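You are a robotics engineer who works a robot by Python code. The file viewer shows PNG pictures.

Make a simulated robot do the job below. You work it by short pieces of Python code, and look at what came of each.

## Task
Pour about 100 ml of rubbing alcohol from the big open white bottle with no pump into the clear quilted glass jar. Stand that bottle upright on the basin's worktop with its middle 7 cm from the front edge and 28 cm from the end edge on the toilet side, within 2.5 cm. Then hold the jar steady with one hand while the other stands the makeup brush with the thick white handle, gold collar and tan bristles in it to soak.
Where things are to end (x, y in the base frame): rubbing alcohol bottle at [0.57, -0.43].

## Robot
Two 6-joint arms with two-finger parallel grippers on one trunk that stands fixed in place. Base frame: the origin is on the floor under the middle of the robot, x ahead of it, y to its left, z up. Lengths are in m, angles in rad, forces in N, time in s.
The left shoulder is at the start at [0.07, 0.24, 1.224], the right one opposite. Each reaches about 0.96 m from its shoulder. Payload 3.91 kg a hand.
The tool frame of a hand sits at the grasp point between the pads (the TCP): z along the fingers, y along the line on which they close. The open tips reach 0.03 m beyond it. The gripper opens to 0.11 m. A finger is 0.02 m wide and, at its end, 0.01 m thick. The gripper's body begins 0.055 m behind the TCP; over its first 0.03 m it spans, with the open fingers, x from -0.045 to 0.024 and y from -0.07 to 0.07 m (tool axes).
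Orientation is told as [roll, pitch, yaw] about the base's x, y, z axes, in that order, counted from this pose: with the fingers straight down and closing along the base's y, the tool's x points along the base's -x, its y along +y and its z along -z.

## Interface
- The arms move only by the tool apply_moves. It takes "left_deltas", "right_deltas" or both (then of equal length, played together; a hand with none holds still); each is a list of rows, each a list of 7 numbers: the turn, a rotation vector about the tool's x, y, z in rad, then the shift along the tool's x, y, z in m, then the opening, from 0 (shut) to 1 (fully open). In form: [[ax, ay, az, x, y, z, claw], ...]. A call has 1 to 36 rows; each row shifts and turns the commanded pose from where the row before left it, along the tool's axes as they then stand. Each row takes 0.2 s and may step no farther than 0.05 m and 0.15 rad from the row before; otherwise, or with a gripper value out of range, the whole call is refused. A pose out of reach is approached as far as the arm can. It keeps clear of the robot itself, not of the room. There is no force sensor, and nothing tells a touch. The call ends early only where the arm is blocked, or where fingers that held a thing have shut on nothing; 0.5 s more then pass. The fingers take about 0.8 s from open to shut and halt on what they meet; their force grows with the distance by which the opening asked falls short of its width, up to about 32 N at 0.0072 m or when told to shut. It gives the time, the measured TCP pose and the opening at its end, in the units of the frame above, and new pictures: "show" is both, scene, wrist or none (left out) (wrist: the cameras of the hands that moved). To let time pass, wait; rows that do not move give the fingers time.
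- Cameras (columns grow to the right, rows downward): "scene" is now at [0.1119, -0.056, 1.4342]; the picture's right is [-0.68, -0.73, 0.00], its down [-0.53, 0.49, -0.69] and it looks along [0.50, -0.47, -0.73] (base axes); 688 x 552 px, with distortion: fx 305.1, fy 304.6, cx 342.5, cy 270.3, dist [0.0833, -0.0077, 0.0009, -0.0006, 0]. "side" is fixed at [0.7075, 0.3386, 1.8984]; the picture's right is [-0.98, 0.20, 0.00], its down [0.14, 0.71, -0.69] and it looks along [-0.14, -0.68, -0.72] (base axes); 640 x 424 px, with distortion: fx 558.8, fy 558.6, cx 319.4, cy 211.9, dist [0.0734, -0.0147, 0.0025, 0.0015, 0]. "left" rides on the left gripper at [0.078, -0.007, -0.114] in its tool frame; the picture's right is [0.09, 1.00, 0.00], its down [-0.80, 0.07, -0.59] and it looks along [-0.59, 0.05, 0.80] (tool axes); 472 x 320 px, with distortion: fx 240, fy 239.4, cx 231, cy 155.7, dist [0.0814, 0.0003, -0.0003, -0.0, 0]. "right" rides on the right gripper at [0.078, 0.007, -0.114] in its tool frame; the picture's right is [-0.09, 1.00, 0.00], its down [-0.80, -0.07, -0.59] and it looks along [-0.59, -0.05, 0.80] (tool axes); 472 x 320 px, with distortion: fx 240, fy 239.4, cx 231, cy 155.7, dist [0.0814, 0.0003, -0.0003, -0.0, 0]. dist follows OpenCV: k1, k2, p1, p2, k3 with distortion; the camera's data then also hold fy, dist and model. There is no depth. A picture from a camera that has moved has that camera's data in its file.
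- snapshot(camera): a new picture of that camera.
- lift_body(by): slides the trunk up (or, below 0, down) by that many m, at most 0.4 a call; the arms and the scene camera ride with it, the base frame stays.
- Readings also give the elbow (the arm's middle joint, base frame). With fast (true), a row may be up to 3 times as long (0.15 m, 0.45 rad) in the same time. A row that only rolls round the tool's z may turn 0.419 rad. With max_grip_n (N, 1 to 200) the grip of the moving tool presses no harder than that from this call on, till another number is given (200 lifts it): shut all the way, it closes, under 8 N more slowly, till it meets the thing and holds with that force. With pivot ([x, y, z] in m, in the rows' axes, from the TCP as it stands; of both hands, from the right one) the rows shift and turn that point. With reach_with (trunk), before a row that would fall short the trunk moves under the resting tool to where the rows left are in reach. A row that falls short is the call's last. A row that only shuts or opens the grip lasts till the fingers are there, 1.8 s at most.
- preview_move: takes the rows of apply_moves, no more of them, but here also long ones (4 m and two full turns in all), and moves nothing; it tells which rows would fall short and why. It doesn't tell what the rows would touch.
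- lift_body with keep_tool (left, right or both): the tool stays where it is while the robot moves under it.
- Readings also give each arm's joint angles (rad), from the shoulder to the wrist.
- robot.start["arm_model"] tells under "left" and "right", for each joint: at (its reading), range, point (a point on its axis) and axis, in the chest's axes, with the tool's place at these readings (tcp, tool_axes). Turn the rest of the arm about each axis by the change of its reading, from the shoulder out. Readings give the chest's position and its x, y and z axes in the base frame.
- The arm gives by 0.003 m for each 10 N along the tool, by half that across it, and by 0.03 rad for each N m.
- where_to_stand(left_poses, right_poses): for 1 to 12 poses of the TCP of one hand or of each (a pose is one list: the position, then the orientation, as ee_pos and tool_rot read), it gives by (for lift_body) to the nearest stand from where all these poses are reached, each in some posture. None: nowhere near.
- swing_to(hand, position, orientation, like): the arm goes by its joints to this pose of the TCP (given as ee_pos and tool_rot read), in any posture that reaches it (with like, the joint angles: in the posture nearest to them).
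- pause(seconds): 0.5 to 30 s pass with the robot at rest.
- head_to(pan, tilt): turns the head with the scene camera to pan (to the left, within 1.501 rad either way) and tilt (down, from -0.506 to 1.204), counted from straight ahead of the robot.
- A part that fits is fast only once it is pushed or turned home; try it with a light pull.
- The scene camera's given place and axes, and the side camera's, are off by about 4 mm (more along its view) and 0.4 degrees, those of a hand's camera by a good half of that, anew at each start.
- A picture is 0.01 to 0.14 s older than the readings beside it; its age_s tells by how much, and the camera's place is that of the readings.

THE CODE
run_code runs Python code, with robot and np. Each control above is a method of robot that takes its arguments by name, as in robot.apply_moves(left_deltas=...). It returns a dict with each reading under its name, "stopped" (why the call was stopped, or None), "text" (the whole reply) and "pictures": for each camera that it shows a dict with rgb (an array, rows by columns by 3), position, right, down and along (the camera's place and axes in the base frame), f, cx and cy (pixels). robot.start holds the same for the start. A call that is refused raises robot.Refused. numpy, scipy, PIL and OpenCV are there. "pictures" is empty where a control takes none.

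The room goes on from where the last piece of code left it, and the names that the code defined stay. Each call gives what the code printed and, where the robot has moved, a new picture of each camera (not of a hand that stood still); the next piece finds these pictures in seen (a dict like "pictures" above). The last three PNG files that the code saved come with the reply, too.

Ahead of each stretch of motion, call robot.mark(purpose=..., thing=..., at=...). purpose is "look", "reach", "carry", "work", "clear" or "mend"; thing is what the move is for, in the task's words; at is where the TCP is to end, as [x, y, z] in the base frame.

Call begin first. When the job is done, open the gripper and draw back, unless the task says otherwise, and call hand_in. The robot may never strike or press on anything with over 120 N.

Request:
begin()

```text
The code runs in /workdir/runs/start0.
t: 0.0
left_ee_pos: [0.4502, 0.3778, 1.0994]
left_tool_rot: [0.002, -0.001, 0.002]
left_opening: 0.1101
left_joint angles: [-0.339, 2.508, 0.0, 2.138, 2.262, -0.81, 0.454]
left_elbow: [0.1972, 0.4814, 1.5308]
right_ee_pos: [0.312, -0.3927, 1.1628]
right_tool_rot: [0.0, 0.002, 0.001]
right_opening: 0.1101
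right_joint angles: [0.466, 1.628, 0.0, 2.424, -1.176, 1.829, -2.251]
right_elbow: [0.076, -0.6499, 1.2529]
trunk travel left (down, up): [-0.719, 0.221]
chest position: [0.0032, 0.0004, 1.2223]
chest axes: [[1.0, 0.0002, -0.0019], [-0.0002, 1.0, 0.0005], [0.0019, -0.0005, 1.0]]
head pan, tilt: [-0.752, 0.81]
at 0 s; pictures: scene, right, left, side
```

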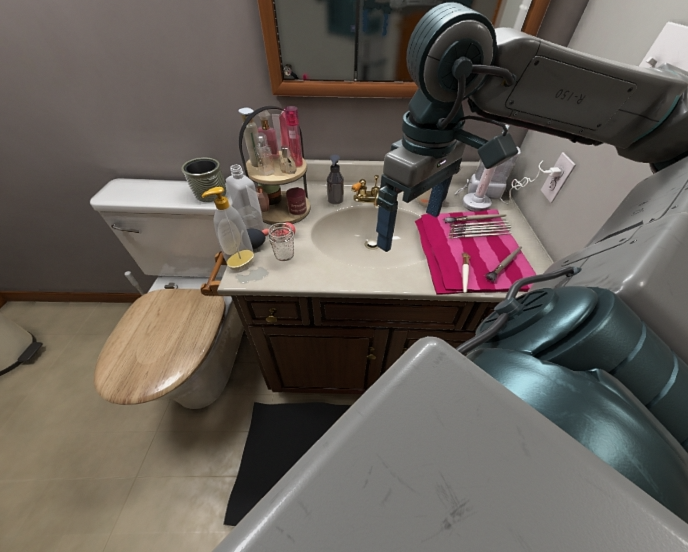

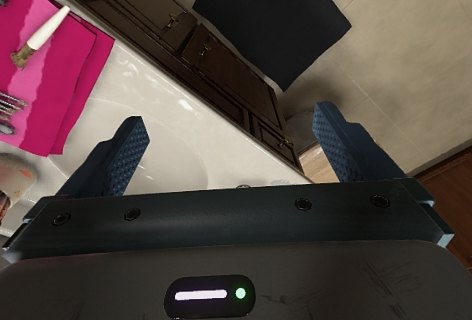

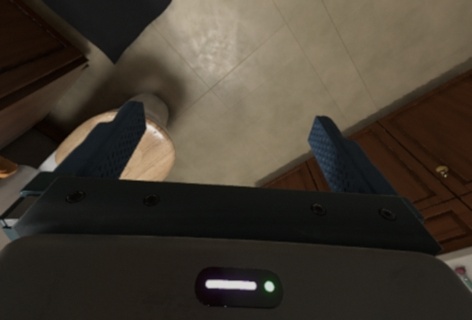

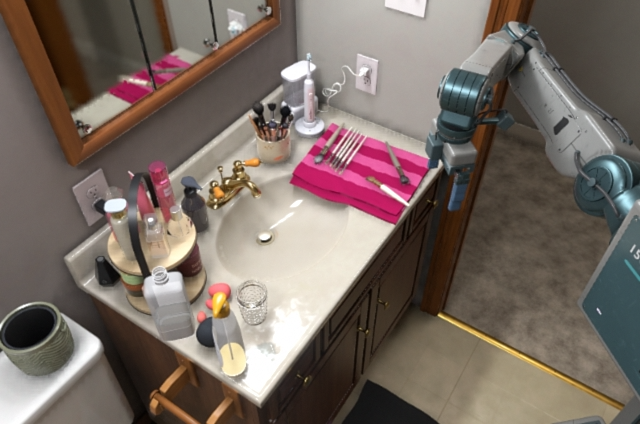

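```python
import cv2, json
from PIL import Image
S=robot.start
print(S.keys())
print(json.dumps(S['arm_model'],default=str))
for k,p in S['pictures'].items():
    print(k,{a:(b if a!='rgb' else b.shape) for a,b in p.items()})
def crop(p,box,sc,name):
    im=p['rgb'] if isinstance(p,dict) else p
    x0,y0,x1,y1=box
    c=cv2.resize(np.ascontiguousarray(im[y0:y1,x0:x1]),None,fx=sc,fy=sc,interpolation=cv2.INTER_CUBIC)
    Image.fromarray(c).save(name)
crop(S['pictures']['scene'],(190,130,360,310),6,'a.png')
crop(S['pictures']['side'],(110,230,310,424),5,'b.png')
crop(S['pictures']['side'],(280,100,460,240),6,'c.png')
```

```text
dict_keys(['stopped', 'text', 't', 'left_ee_pos', 'left_tool_rot', 'left_opening', 'left_joint angles', 'left_elbow', 'right_ee_pos', 'right_tool_rot', 'right_opening', 'right_joint angles', 'right_elbow', 'trunk travel left (down, up)', 'chest position', 'chest axes', 'head pan, tilt', 'pictures', 'arm_model'])
{"left": {"at": [-0.33877, 2.50769, 0.0, 2.1375, 2.26195, -0.80983, 0.45396], "range": [[-1.15192, 2.96706], [-0.40143, 2.56563], [0.0, 0.0], [0.03491, 2.51327], [-2.86234, 2.86234], [-2.00713, 2.00713], [-3.00197, 3.00197]], "point": [[0.0677, 0.1664, 0.0007], [0.0677, 0.2406, 0.0007], [0.1005, 0.3134, 0.0942], [0.1958, 0.4835, 0.3058], [0.2857, 0.4568, 0.2359], [0.4456, 0.3789, 0.0678], [0.4458, 0.3789, 0.0128]], "axis": [[0.0, -1.0, 0.0005], [0.9438, -0.0002, -0.3305], [0.0, 0.0, 0.0], [-0.1958, 0.8055, -0.5593], [-0.6533, 0.3182, 0.687], [-0.4388, -0.8986, -0.001], [-0.0037, 0.0007, 1.0]], "slides": [false, false, false, false, false, false, false], "tcp": [0.4463, 0.3788, -0.1222], "tool_axes": [[-1.0, 0.0003, -0.0037], [0.0003, 1.0, -0.0007], [0.0037, -0.0007, -1.0]]}, "right": {"at": [0.46635, 1.62909, 0.0, 2.42444, -1.17635, 1.82928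, -2.25095], "range": [[-1.15192, 2.96706], [-0.40143, 2.56563], [0.0, 0.0], [0.03491, 2.51327], [-2.86234, 2.86234], [-2.00713, 2.00713], [-3.00197, 3.00197]], "point": [[0.0677, -0.1652, 0.0009], [0.0677, -0.2394, 0.0009], [0.0645, -0.3622, 0.0074], [0.0748, -0.6487, 0.0315], [0.1577, -0.5752, 0.0686], [0.3061, -0.3909, 0.1315], [0.3063, -0.391, 0.0765]], "axis": [[0.0, -1.0, 0.0005], [-0.8923, -0.0002, -0.4513], [0.0, 0.0, 0.0], [-0.4506, 0.0587, 0.8908], [0.6063, 0.7525, 0.2571], [-0.7781, 0.6281, -0.0036], [0.0037, -0.0011, -1.0]], "slides": [false, false, false, false, false, false, false], "tcp": [0.3068, -0.3912, -0.0585], "tool_axes": [[-1.0, -0.0011, -0.0037], [-0.0011, 1.0, -0.0011], [0.0037, -0.0011, -1.0]]}}
scene {'position': array([ 0.1119, -0.056 ,  1.4342]), 'right': array([-0.6827, -0.7307,  0.001 ]), 'down': array([-0.5306,  0.4948, -0.6882]), 'along': array([ 0.5024, -0.4704, -0.7255]), 'f': 305.1, 'cx': 342.5, 'cy': 270.3, 'fy': 304.6, 'dist': array([ 0.0833, -0.0077,  0.0009, -0.0006,  0.    ]), 'model': 'radial', 'age_s': 0.044, 'rgb': (552, 688, 3)}
right {'position': array([ 0.2324, -0.3838,  1.2764]), 'right': array([8.590e-02, 9.963e-01, 2.000e-04]), 'down': array([ 0.8011, -0.0692,  0.5945]), 'along': array([ 0.5923, -0.0509, -0.8041]), 'f': 240.0, 'cx': 231.0, 'cy': 155.7, 'fy': 239.4, 'dist': array([ 0.0814,  0.0003, -0.0003, -0.    ,  0.    ]), 'model': 'radial', 'age_s': 0.05, 'rgb': (320, 472, 3)}
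left {'position': array([0.3733, 0.3701, 1.2141]), 'right': array([-0.0868,  0.9962,  0.0014]), 'down': array([0.8017, 0.069 , 0.5938]), 'along': array([ 0.5915,  0.0527, -0.8046]), 'f': 240.0, 'cx': 231.0, 'cy': 155.7, 'fy': 239.4, 'dist': array([ 0.0814,  0.0003, -0.0003, -0.    ,  0.    ]), 'model': 'radial', 'age_s': 0.055, 'rgb': (320, 472, 3)}
side {'position': array([0.7075, 0.3386, 1.8984]), 'right': array([-0.9804,  0.1973,  0.    ]), 'down': array([ 0.143 ,  0.7106, -0.6889]), 'along': array([-0.1359, -0.6754, -0.7248]), 'f': 558.8, 'cx': 319.4, 'cy': 211.9, 'fy': 558.6, 'dist': array([ 0.0734, -0.0147,  0.0025,  0.0015,  0.    ]), 'model': 'radial', 'age_s': 0.063, 'rgb': (424, 640, 3)}
at 0 s; pictures: a.png, b.png, c.png
```

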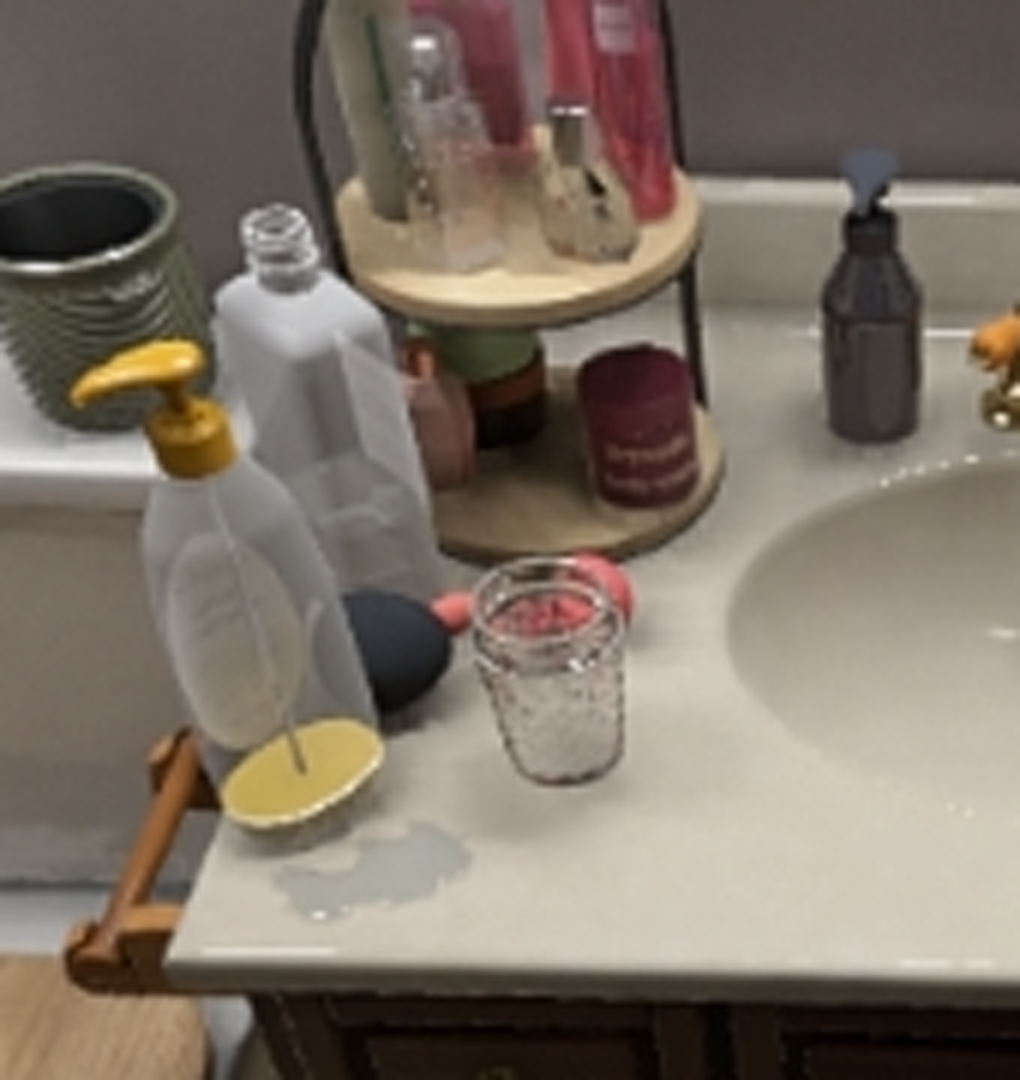

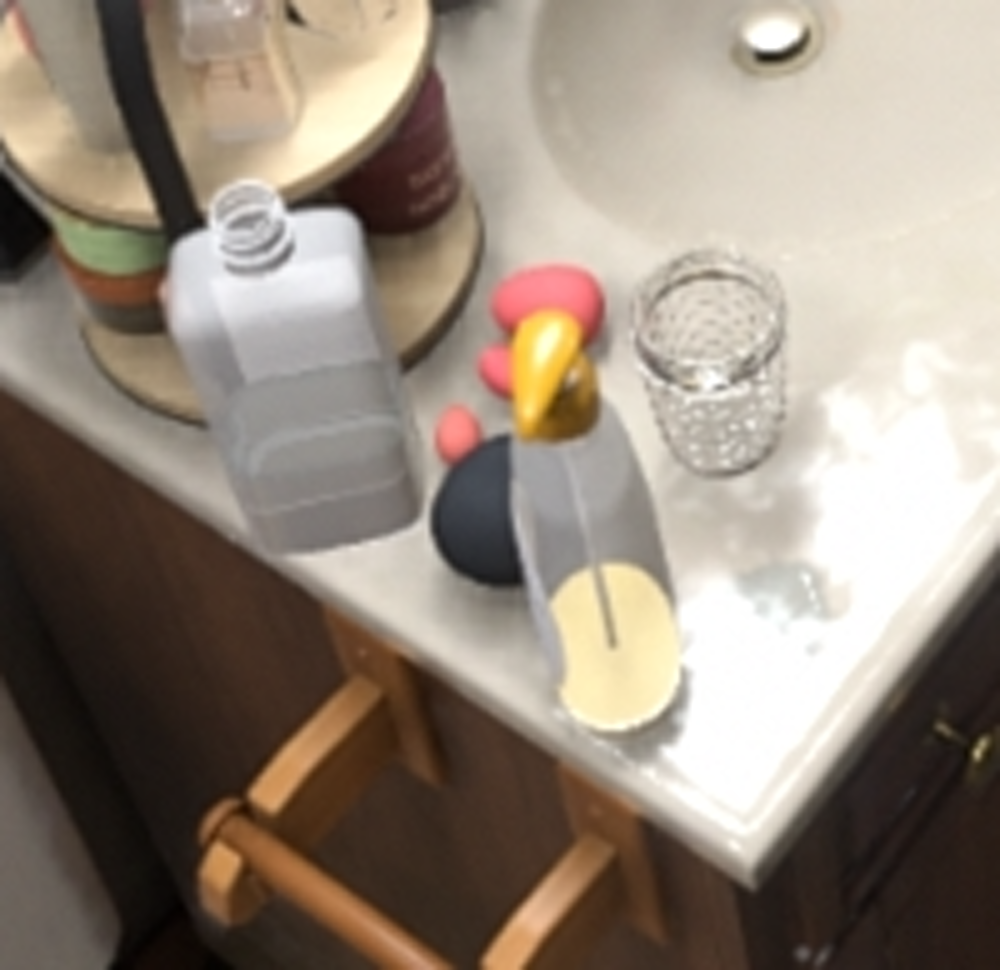

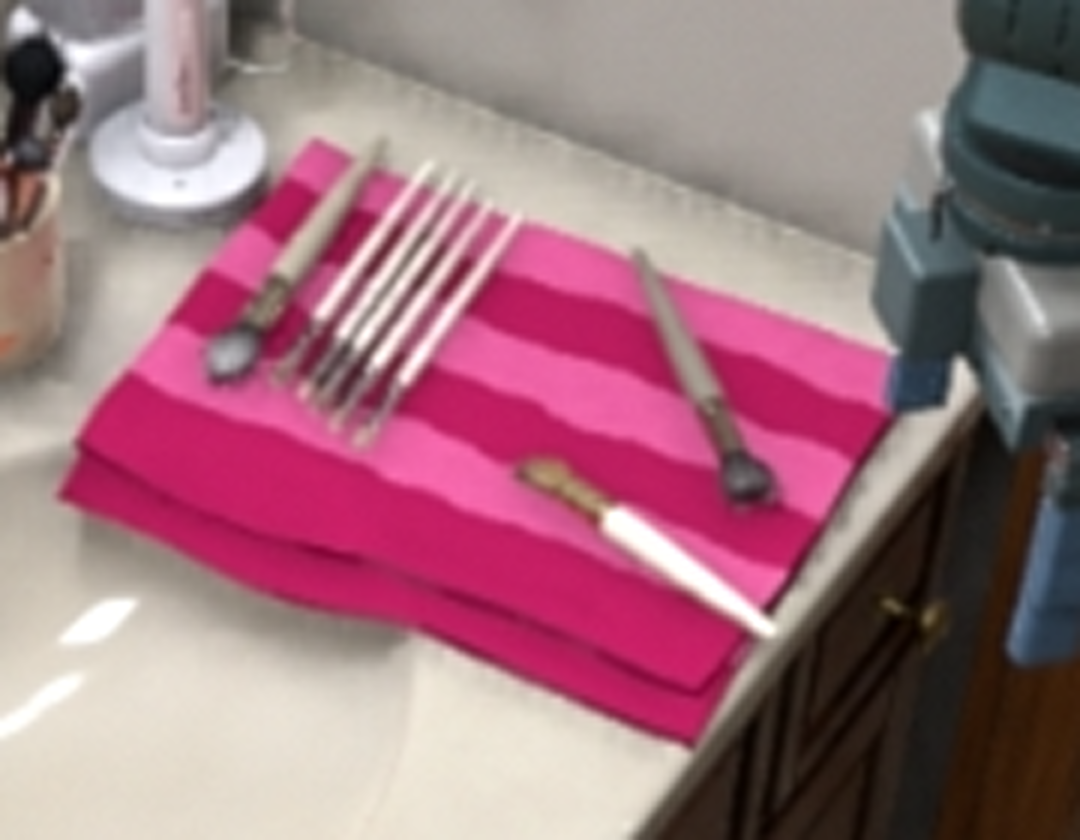

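```python
from scipy.spatial.transform import Rotation as Rot
np.set_printoptions(precision=4,suppress=True,linewidth=160)
def Kof(p): return np.array([[p['f'],0,p['cx']],[0,p['fy'],p['cy']],[0,0,1.]])
def Rof(p):
    R=np.array([p['right'],p['down'],p['along']]);u,s,v=np.linalg.svd(R);return u@v
def ray(p,uv):
    n=cv2.undistortPoints(np.array([[uv]],float),Kof(p),np.array(p['dist'],float))[0,0]
    d=Rof(p).T@np.array([n[0],n[1],1]);return np.array(p['position']),d/np.linalg.norm(d)
def proj(p,X):
    X=np.atleast_2d(X).astype(float);R=Rof(p);c=(X-p['position'])@R.T
    return cv2.projectPoints(c,np.zeros(3),np.zeros(3),Kof(p),np.array(p['dist'],float))[0][:,0]
def onz(p,uv,z):
    o,d=ray(p,uv);return o+d*(z-o[2])/d[2]
def tri(*obs):
    A=np.zeros((3,3));b=np.zeros(3);rs=[]
    for p,uv in obs:
        o,d=ray(p,uv);M=np.eye(3)-np.outer(d,d);A+=M;b+=M@o;rs.append((M,o))
    X=np.linalg.solve(A,b);return X,[round(float(np.linalg.norm(M@(X-o))),4) for M,o in rs]
sc0=S['pictures']['scene'];sd0=S['pictures']['side'];r0=S['pictures']['right']
def un(box,sc): return lambda x,y:(box[0]+(x+.5)/sc-.5,box[1]+(y+.5)/sc-.5)
A=un((190,130),6);B=un((110,230),5);C=un((280,100),6)
print('corner',tri((sc0,A(170,965)),(sd0,B(752,868))))
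print('mouth',tri((sc0,A(275,224)),(sd0,B(246,205))))
print('jar top',tri((sc0,A(547,600)),(sd0,B(710,310))))
print('jar bot',tri((sc0,A(567,745)),(sd0,B(722,425))))
print('pump tip',tri((sc0,A(78,398)),(sd0,B(525,435))))
print('pump top',tri((sc0,A(172,355)),(sd0,B(550,340))))
print('yellow',tri((sc0,A(302,772)),(sd0,B(613,646))))
print('drain',tri((sc0,(371,243)),(sd0,B(776,35))))
print('brush end',tri((sc0,(465,292)),(sd0,C(772,632)),(r0,(67,9))))
print('brush collar',tri((sc0,(465.5,265)),(sd0,C(610,517)),(r0,(33,44))))
crop(sc0,(400,180,580,320),6,'a.png')
crop(r0,(0,0,160,160),6,'b.png')
crop(sd0,(0,0,640,424),2,'c.png')
```

```text
corner (array([ 0.7245, -0.1784,  0.8016]), [0.0043, 0.0043])
mouth (array([ 0.8826, -0.3825,  1.0186]), [0.0041, 0.0041])
jar top (array([ 0.7111, -0.3853,  0.9004]), [0.0015, 0.0015])
jar bot (array([ 0.7129, -0.3837,  0.8109]), [0.0034, 0.0034])
pump tip (array([ 0.7817, -0.245 ,  1.0345]), [0.003, 0.003])
pump top (array([ 0.7694, -0.2791,  1.0437]), [0.0018, 0.0018])
yellow (array([ 0.77  , -0.2753,  0.8241]), [0.004, 0.004])
drain (array([ 0.6538, -0.7094,  0.6976]), [0.0049, 0.0049])
brush end (array([ 0.2653, -0.644 ,  0.8151]), [0.0063, 0.0037, 0.0034])
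brush collar (array([ 0.315 , -0.7281,  0.816 ]), [0.0063, 0.0049, 0.0069])
at 0 s; pictures: a.png, b.png, c.png
```

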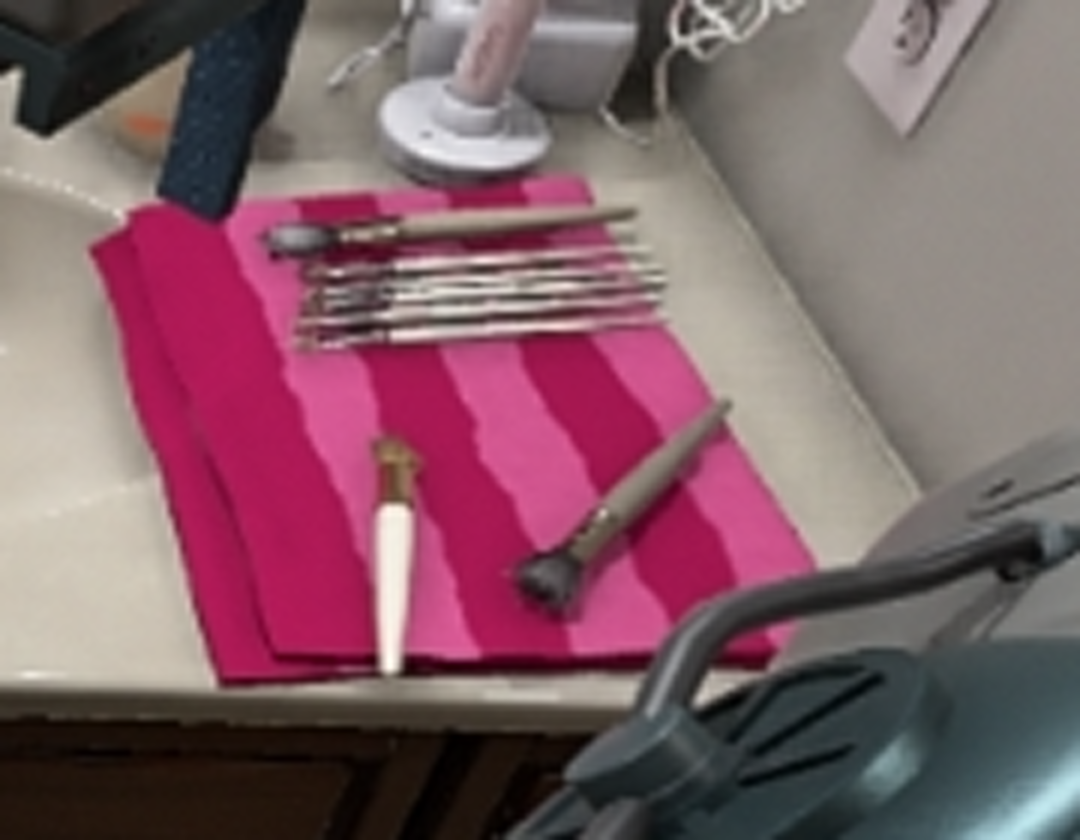

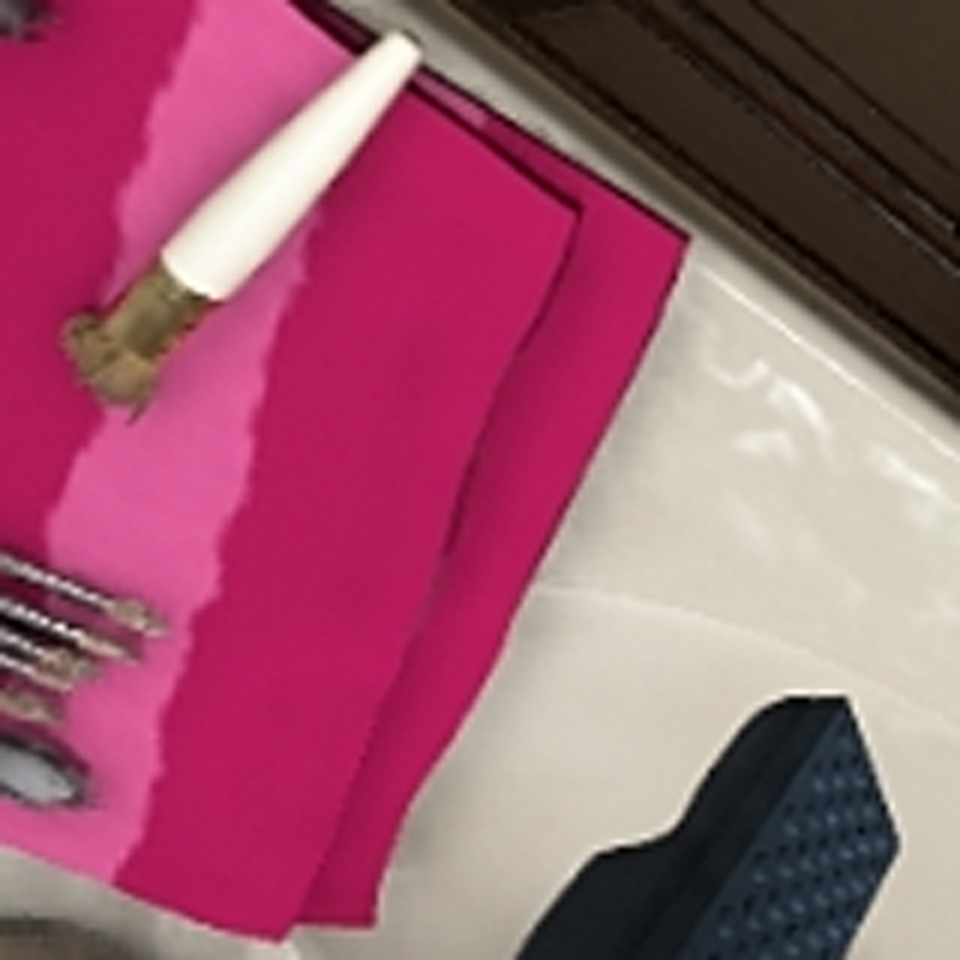

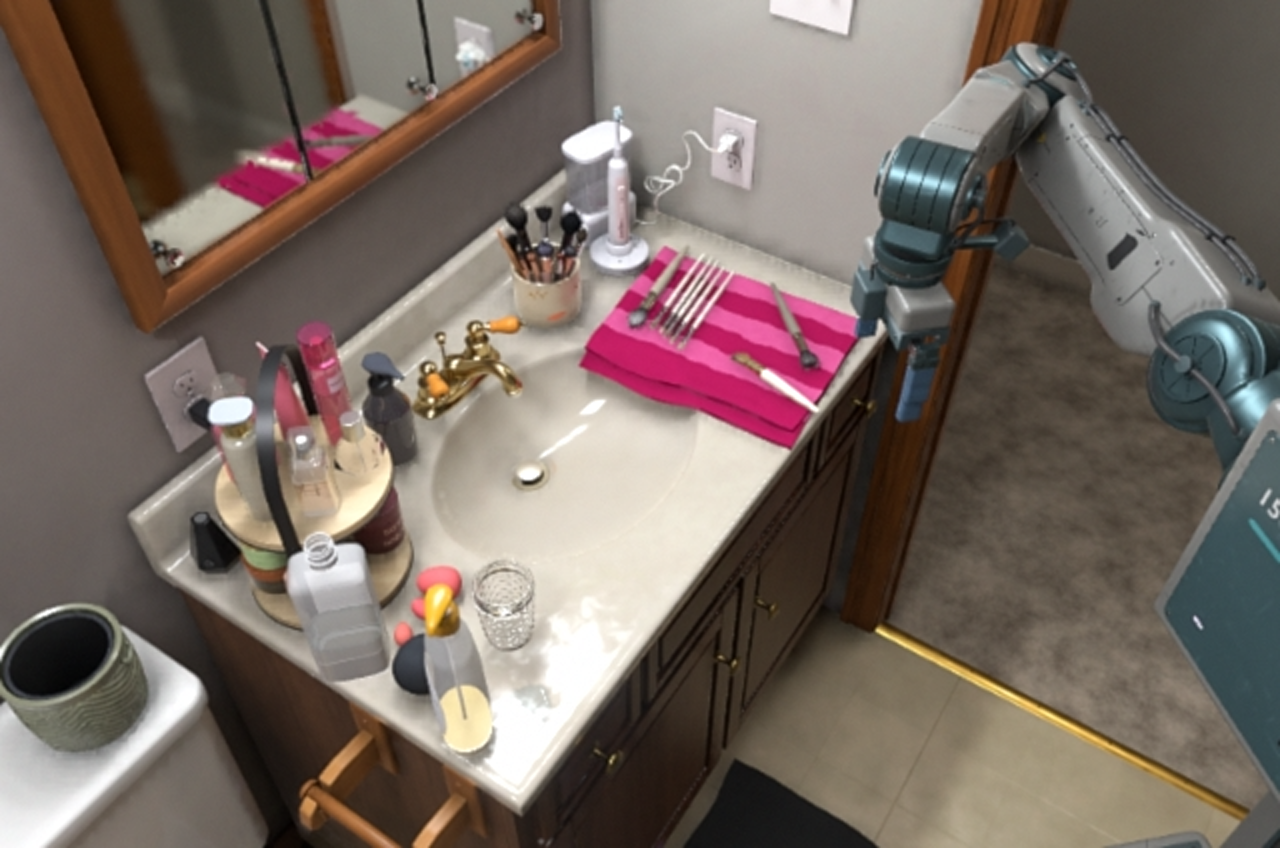

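```python
def avg(cam,n=6):
    ps=[]
    for i in range(n):
        r=robot.snapshot(camera=cam)
        p=r['pictures'][cam];ps.append(p)
    q=dict(ps[-1]);q['rgb']=np.mean([p['rgb'].astype(float) for p in ps],0).round().astype(np.uint8)
    return q,r
sc1,r=avg('scene');sd1,r=avg('side')
print(r['text'])
def crop(p,box,sc,name,lines=None,pts=None,stretch=False):
    im=p['rgb'];x0,y0,x1,y1=box
    c=im[y0:y1,x0:x1].astype(np.float32)
    if stretch:
        lo,hi=stretch;c=np.clip((c-lo)/(hi-lo),0,1)*255
    c=np.clip(cv2.resize(c,None,fx=sc,fy=sc,interpolation=cv2.INTER_LANCZOS4),0,255).astype(np.uint8)
    def T(X): return ((proj(p,X)-[x0,y0]+.5)*sc-.5)
    for L in (lines or []):
        cv2.polylines(c,[(T(L)*16).round().astype(np.int32)],False,(0,255,0),1,cv2.LINE_AA,4)
    for P in (pts if pts is not None else []):
        cv2.circle(c,tuple(int(v) for v in T(P)[0].round()),3,(255,0,0),-1)
    if name: Image.fromarray(c).save(name)
    return c
crop(sc1,(205,155,305,275),9,'a.png',stretch=(40,220))
crop(sd1,(130,255,220,350),11,'b.png',stretch=(80,255))
```

```text
taken
at 0 s; pictures: a.png, b.png
```

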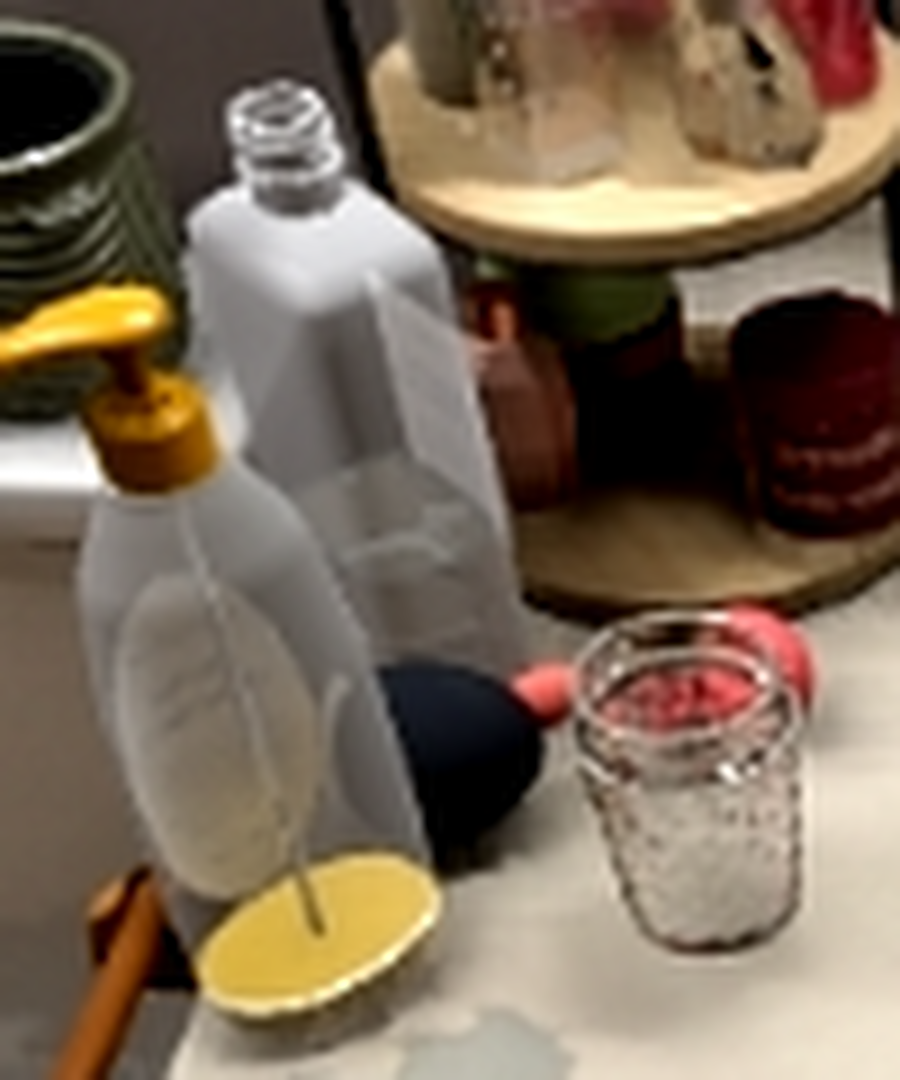

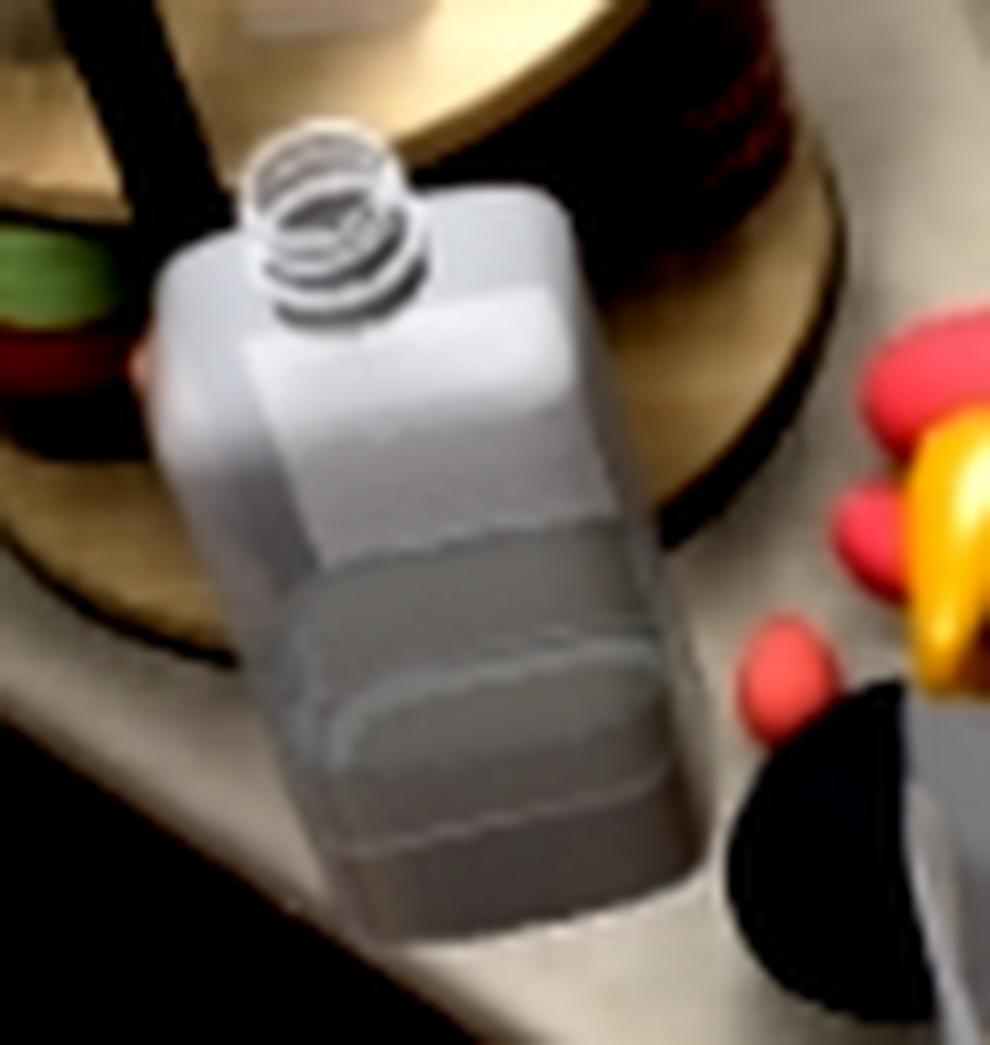

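```python
A=un((205,155),9);B=un((130,255),11)
print(tri((sc1,A(279,112)),(sd1,B(322,186))))
for uv in [(400,945),(690,880),(712,820)]: print(onz(sd1,B(*uv),0.80))
def rbox(c,yaw,a,b,r,z,n=8):
    P=[]
    for k,(sx,sy) in enumerate([(1,1),(-1,1),(-1,-1),(1,-1)]):
        for t in np.linspace(k*np.pi/2,(k+1)*np.pi/2,n):
            P.append([sx*(a-r)+r*np.cos(t),sy*(b-r)+r*np.sin(t)])
    P=np.array(P+[P[0]]);Rz=np.array([[np.cos(yaw),-np.sin(yaw)],[np.sin(yaw),np.cos(yaw)]])
    P=P@Rz.T+np.array(c)[:2];return np.c_[P,np.full(len(P),z)]
def circ(c,r,z,n=48):
    t=np.linspace(0,2*np.pi,n);return np.c_[c[0]+r*np.cos(t),c[1]+r*np.sin(t),np.full(n,z)]
def ortho(p,z,xr,yr,res=0.001):
    xs=np.arange(xr[1],xr[0],-res);ys=np.arange(yr[1],yr[0],-res)
    Y,X=np.meshgrid(ys,xs);P=np.c_[X.ravel(),Y.ravel(),np.full(X.size,z)]
    c=(P-p['position'])@Rof(p).T;x=c[:,0]/c[:,2];y=c[:,1]/c[:,2];k1,k2,p1,p2,k3=p['dist'];r2=x*x+y*y;f=1+k1*r2+k2*r2*r2
    u=(x*f+2*p1*x*y+p2*(r2+2*x*x))*p['f']+p['cx'];v=(y*f+p1*(r2+2*y*y)+2*p2*x*y)*p['fy']+p['cy']
    im=cv2.remap(p['rgb'],u.reshape(X.shape).astype(np.float32),v.reshape(X.shape).astype(np.float32),cv2.INTER_CUBIC)
    st=0.1 if res>=0.0008 else 0.05
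    for xx in np.arange(np.ceil(xr[0]/st)*st,xr[1],st):
        i=int(round((xr[1]-xx)/res));cv2.line(im,(0,i),(im.shape[1],i),(0,255,255),1);cv2.putText(im,'%.2f'%xx,(2,i-2),0,0.45,(0,0,255),1)
    for yy in np.arange(np.ceil(yr[0]/st)*st,yr[1],st):
        j=int(round((yr[1]-yy)/res));cv2.line(im,(j,0),(j,im.shape[0]),(0,255,255),1);cv2.putText(im,'%.2f'%yy,(j+2,12),0,0.45,(0,0,255),1)
    return im
Image.fromarray(ortho(sc1,0.80,(0.1,1.2),(-1.15,-0.05))).save('a.png')
Image.fromarray(ortho(sd1,0.80,(0.1,1.2),(-1.15,-0.05))).save('b.png')
```

```text
(array([ 0.8829, -0.3823,  1.0175]), [0.0033, 0.0033])
[ 0.9113 -0.3682  0.8   ]
[ 0.8541 -0.3712  0.8   ]
[ 0.8492 -0.3843  0.8   ]
at 0 s; pictures: a.png, b.png
```

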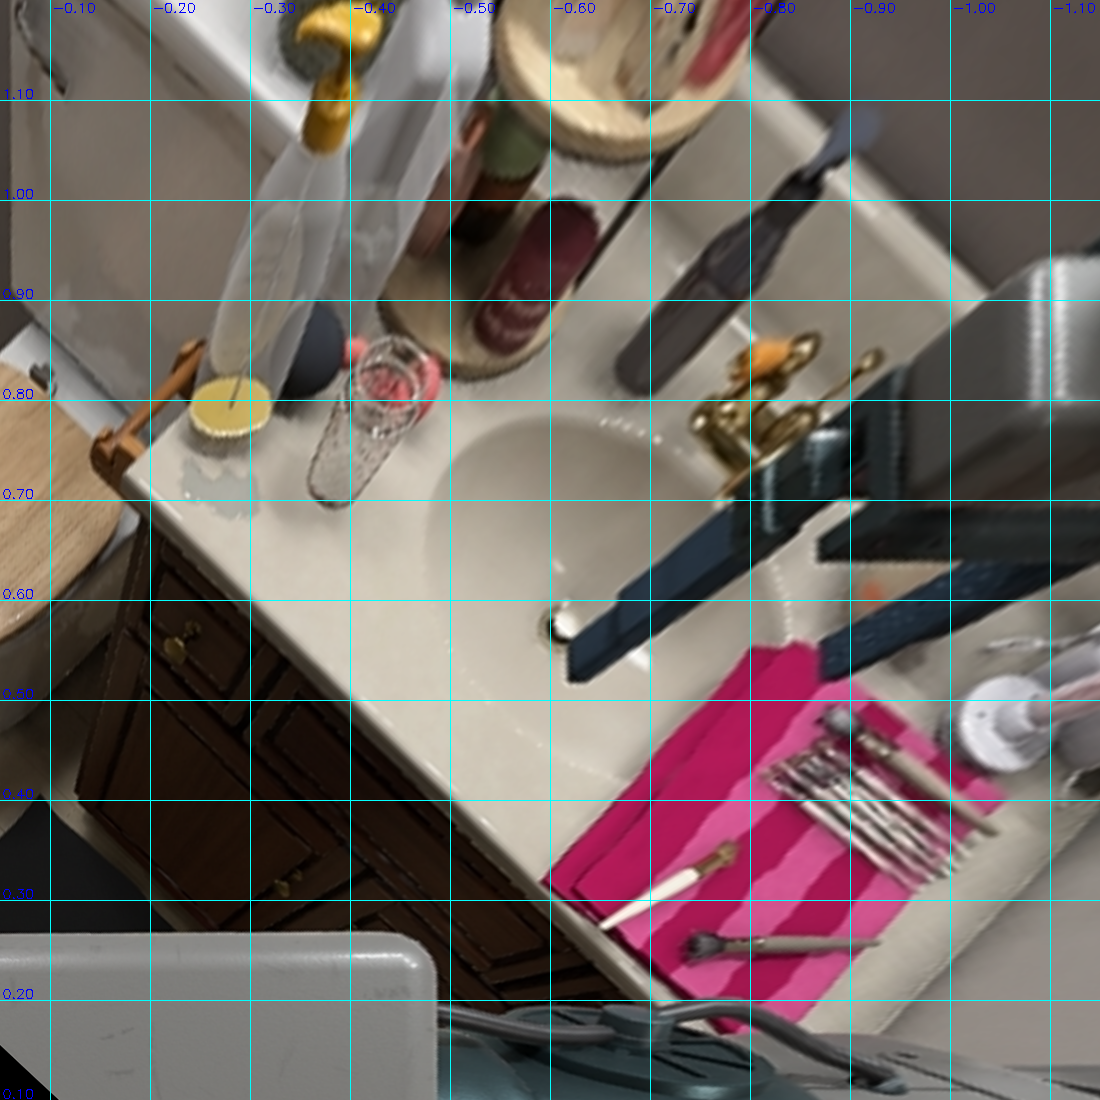

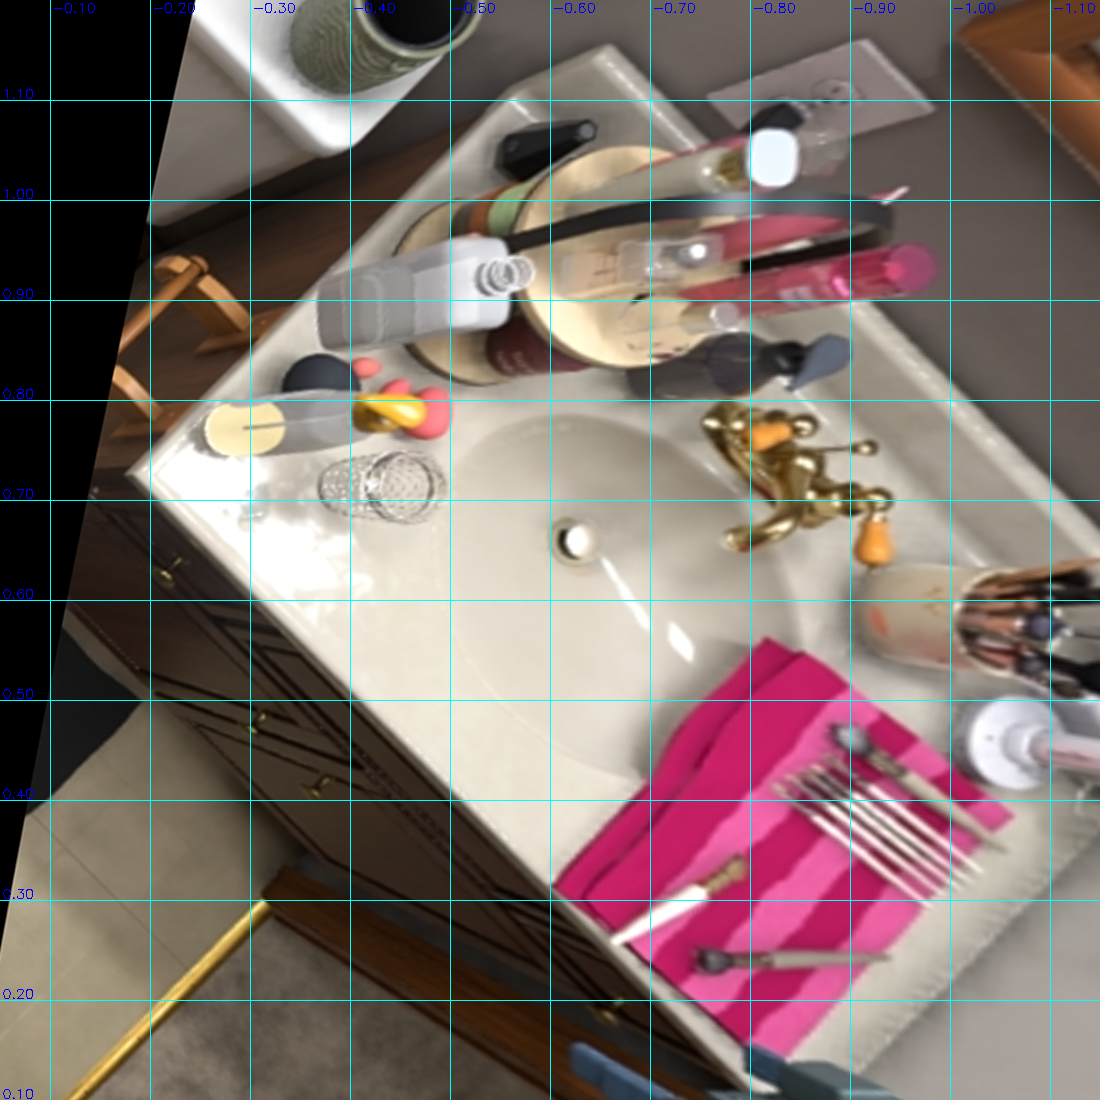

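```python
R0=np.diag([-1.,1,-1])
def rpy2R(rpy): return Rot.from_euler('xyz',rpy).as_matrix()@R0
def R2rpy(R): return Rot.from_matrix(R@R0.T).as_euler('xyz')
def boxlines(P,R,lo,hi):
    c=lambda i,j,k:np.array(P)+R@np.array([(lo,hi)[i][0],(lo,hi)[j][1],(lo,hi)[k][2]])
    return [np.array([c(0,0,k),c(1,0,k),c(1,1,k),c(0,1,k),c(0,0,k)]) for k in (0,1)]+[np.array([c(i,j,0),c(i,j,1)]) for i in (0,1) for j in (0,1)]
P=np.array(S['right_ee_pos']);R=rpy2R(S['right_tool_rot'])
L=boxlines(P,R,(-.045,-.07,-.085),(.024,.07,-.055))+boxlines(P,R,(-.01,.055,-.055),(.01,.065,.03))+boxlines(P,R,(-.01,-.065,-.055),(.01,-.055,.03))
crop(sc1,(360,0,540,260),4,'a.png',lines=L,pts=[r0['position'],P,P+[0,0,.19],P+[0,0,.135]])
crop(sd1,(410,40,540,220),6,'b.png',lines=L,pts=[r0['position'],P,P+[0,0,.19],P+[0,0,.135]])
crop(r0,(0,0,472,320),2,'c.png',lines=L)
```

```text
at 0 s; pictures: a.png, b.png, c.png
```

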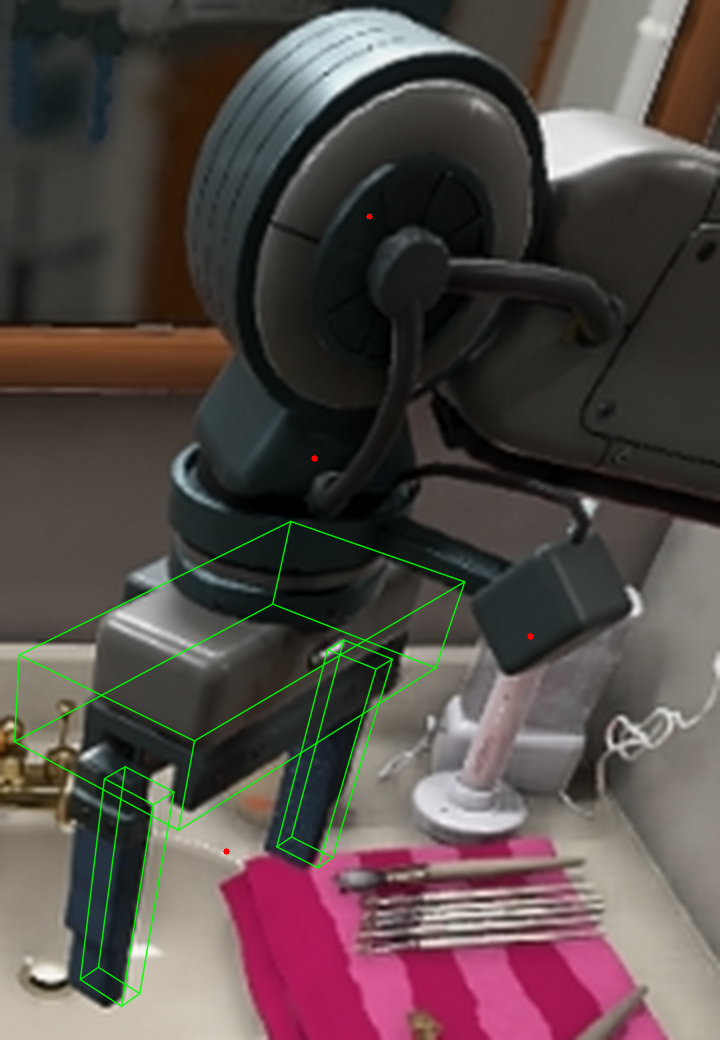

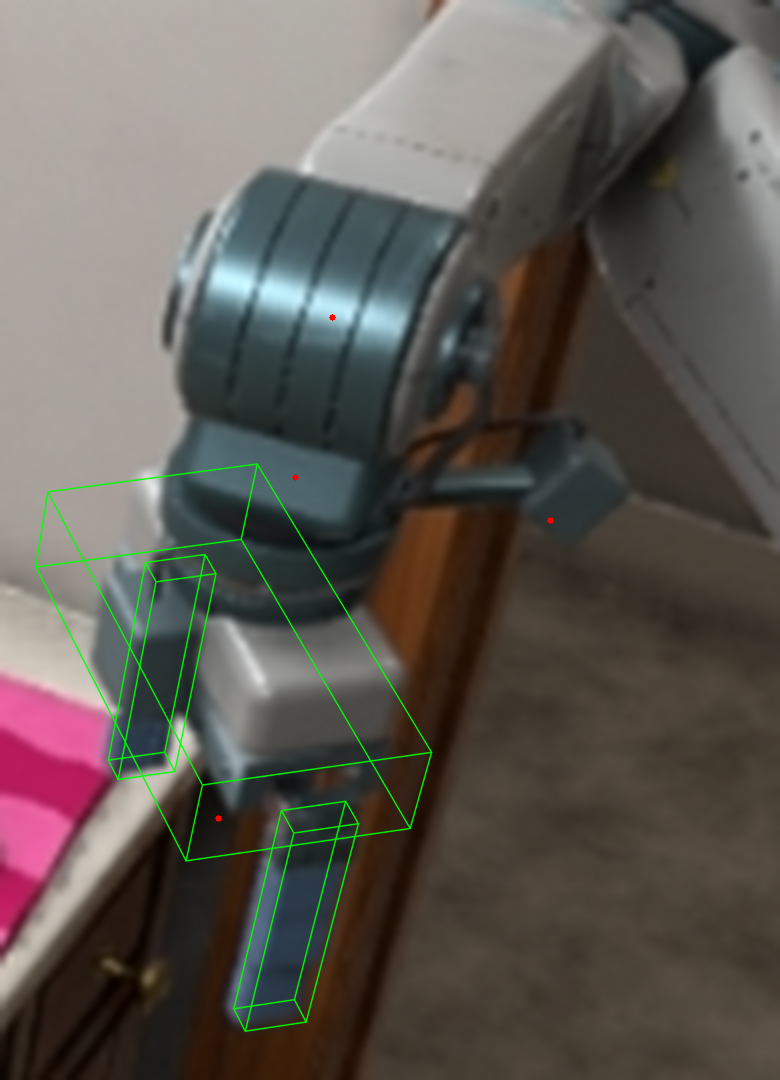

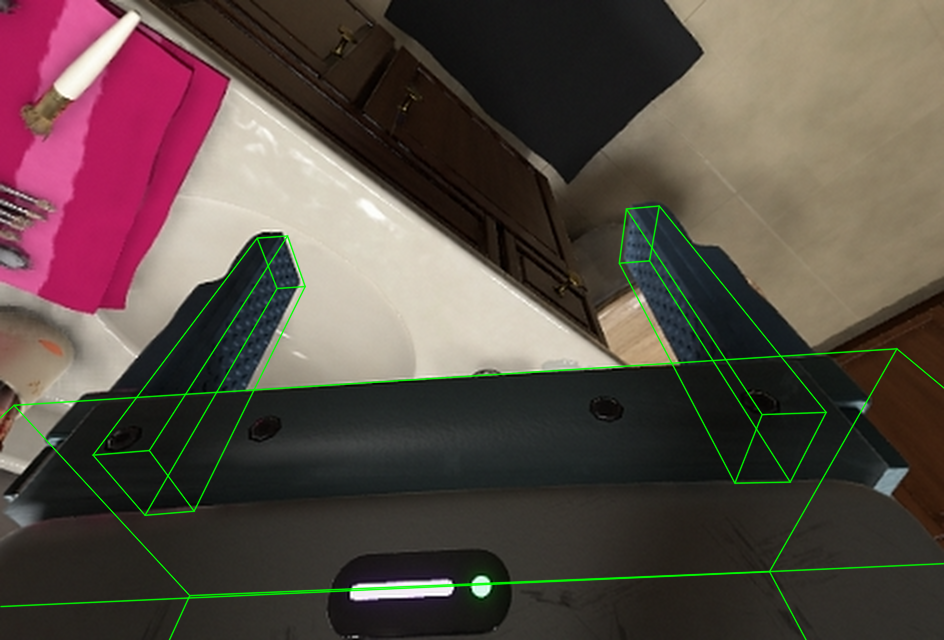

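```python
from scipy.optimize import least_squares
def adj(p,x):
    q=dict(p);Rm=Rof(p)@Rot.from_rotvec(x[:3]).as_matrix().T
    q['right'],q['down'],q['along']=Rm;q['position']=np.array(p['position'])+x[3:6];return q
A6=un((190,130),6);B5=un((110,230),5);C6=un((280,100),6);D6=un((400,180),6);E6=un((0,0),6);F4=un((360,0),4);G6=un((410,40),6)
A9=un((205,155),9);B11=un((130,255),11);H2=un((0,0),2)
ties=[{0:A9(279,112),1:B11(322,186)},{0:A6(302,772),1:B5(613,646)},{0:A6(547,600),1:B5(710,312)},
 {0:D6(220,682),1:C6(692,742),2:E6(691,237)},{0:D6(275,655),1:C6(700,690),2:E6(581,210)},
 {0:D6(90,248),1:C6(57,495),2:E6(376,927)},{0:D6(130,212),1:C6(76,442),2:E6(282,943)},
 {0:D6(585,176),1:C6(315,138)},{0:D6(391,672),1:C6(772,632),2:E6(405,42)},{0:A6(168,962),1:B5(752,868)}]
known=[(P+R@np.array([.01,.065,.03]),{0:F4(108,1004),1:G6(298,1015)}),(P+R@np.array([.01,-.055,.03]),{0:F4(305,868)}),(P+R@np.array([-.01,-.055,.03]),{0:F4(265,849),1:G6(113,772)})]
cams0=[sc1,sd1,r0]
def res(x):
    cs=[adj(c,x[6*i:6*i+6]) for i,c in enumerate(cams0)];o=[]
    for t in ties:
        X,_=tri(*[(cs[i],uv) for i,uv in t.items()])
        for i,uv in t.items(): o+=list((proj(cs[i],X)[0]-uv)/0.5)
    for X,t in known:
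        for i,uv in t.items(): o+=list((proj(cs[i],X)[0]-uv)/0.7)
    for i,s in enumerate([1,1,.6]): o+=list(x[6*i:6*i+3]/(0.006*s))+list(x[6*i+3:6*i+6]/(0.004*s))
    return np.array(o)
sol=least_squares(res,np.zeros(18),x_scale=0.005,diff_step=None);print(sol.x.reshape(3,6),sol.cost)
XC=sol.x.copy()
sc2,sd2,r2=[adj(c,XC[6*i:6*i+6]) for i,c in enumerate(cams0)];cs=[sc2,sd2,r2]
for t in ties: print(tri(*[(cs[i],uv) for i,uv in t.items()]))
def fitcirc(obs,x0,fixz=None):
    def f(x):
        z=x[2] if fixz is None else fixz
        return [np.linalg.norm(onz(p,uv,z)[:2]-x[:2])-x[3] for p,uv in obs]+[1e-4*(x[2]-x0[2])]
    s=least_squares(f,x0);return s.x,np.abs(s.fun).max()
print('upper shelf',fitcirc([(sc2,A6(*u)) for u in [(335,210),(360,275),(430,305),(520,313),(620,292),(690,235),(690,185)]]+[(sd2,B5(*u)) for u in [(0,135),(60,195),(130,218),(290,190),(380,120),(425,40)]],[.92,-.53,.95,.1]))
print('lower shelf',fitcirc([(sc2,A6(*u)) for u in [(445,540),(520,556),(620,540),(700,490),(722,450)]]+[(sd2,B5(*u)) for u in [(82,335),(120,385),(190,415),(410,350),(460,290),(480,230)]],[.92,-.53,.82,.1]))
print('jar rim',fitcirc([(sc2,A9(*u)) for u in [(577,680),(600,632),(685,610),(760,628),(795,680),(760,722),(685,742),(610,722)]]+[(sd2,B5(*u)) for u in [(635,310),(655,268),(708,248),(762,268),(783,315),(762,358),(710,376),(655,355)]],[.71,-.38,.9,.03]))
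crop(sc2,(200,90,340,290),5,'a.png');crop(sd2,(80,150,290,390),4,'b.png')
```

```text
[[-0.0042  0.0041 -0.0018 -0.0013 -0.0022 -0.0006]
 [ 0.0018  0.0015 -0.0011  0.0007  0.0017  0.0006]
 [ 0.0007 -0.0028  0.0011  0.0028  0.0002 -0.0003]] 10.143268140548466
(array([ 0.883 , -0.3871,  1.0113]), [0.0005, 0.0005])
(array([ 0.7696, -0.2798,  0.8159]), [0.0006, 0.0006])
(array([ 0.71  , -0.3896,  0.8936]), [0.0022, 0.0022])
(array([ 0.3134, -0.5938,  0.8057]), [0.0007, 0.0011, 0.0005])
(array([ 0.3037, -0.6175,  0.8132]), [0.0004, 0.0004, 0.0001])
(array([ 0.5593, -0.8257,  0.7851]), [0.0004, 0.0013, 0.001])
(array([ 0.5474, -0.8393,  0.8088]), [0.0003, 0.0013, 0.001])
(array([ 0.3875, -1.0337,  0.8195]), [0.001, 0.001])
(array([ 0.2636, -0.6418,  0.8176]), [0.0005, 0.0003, 0.0003])
(array([ 0.7241, -0.1817,  0.7947]), [0.0005, 0.0005])
upper shelf (array([ 0.9093, -0.5265,  0.9563,  0.0932]), np.float64(0.0021493974228721374))
lower shelf (array([ 0.9079, -0.5232,  0.8133,  0.0947]), np.float64(0.001825172403620498))
jar rim (array([ 0.7102, -0.3889,  0.8952,  0.0328]), np.float64(0.005167482400085674))
at 0 s; pictures: a.png, b.png
```

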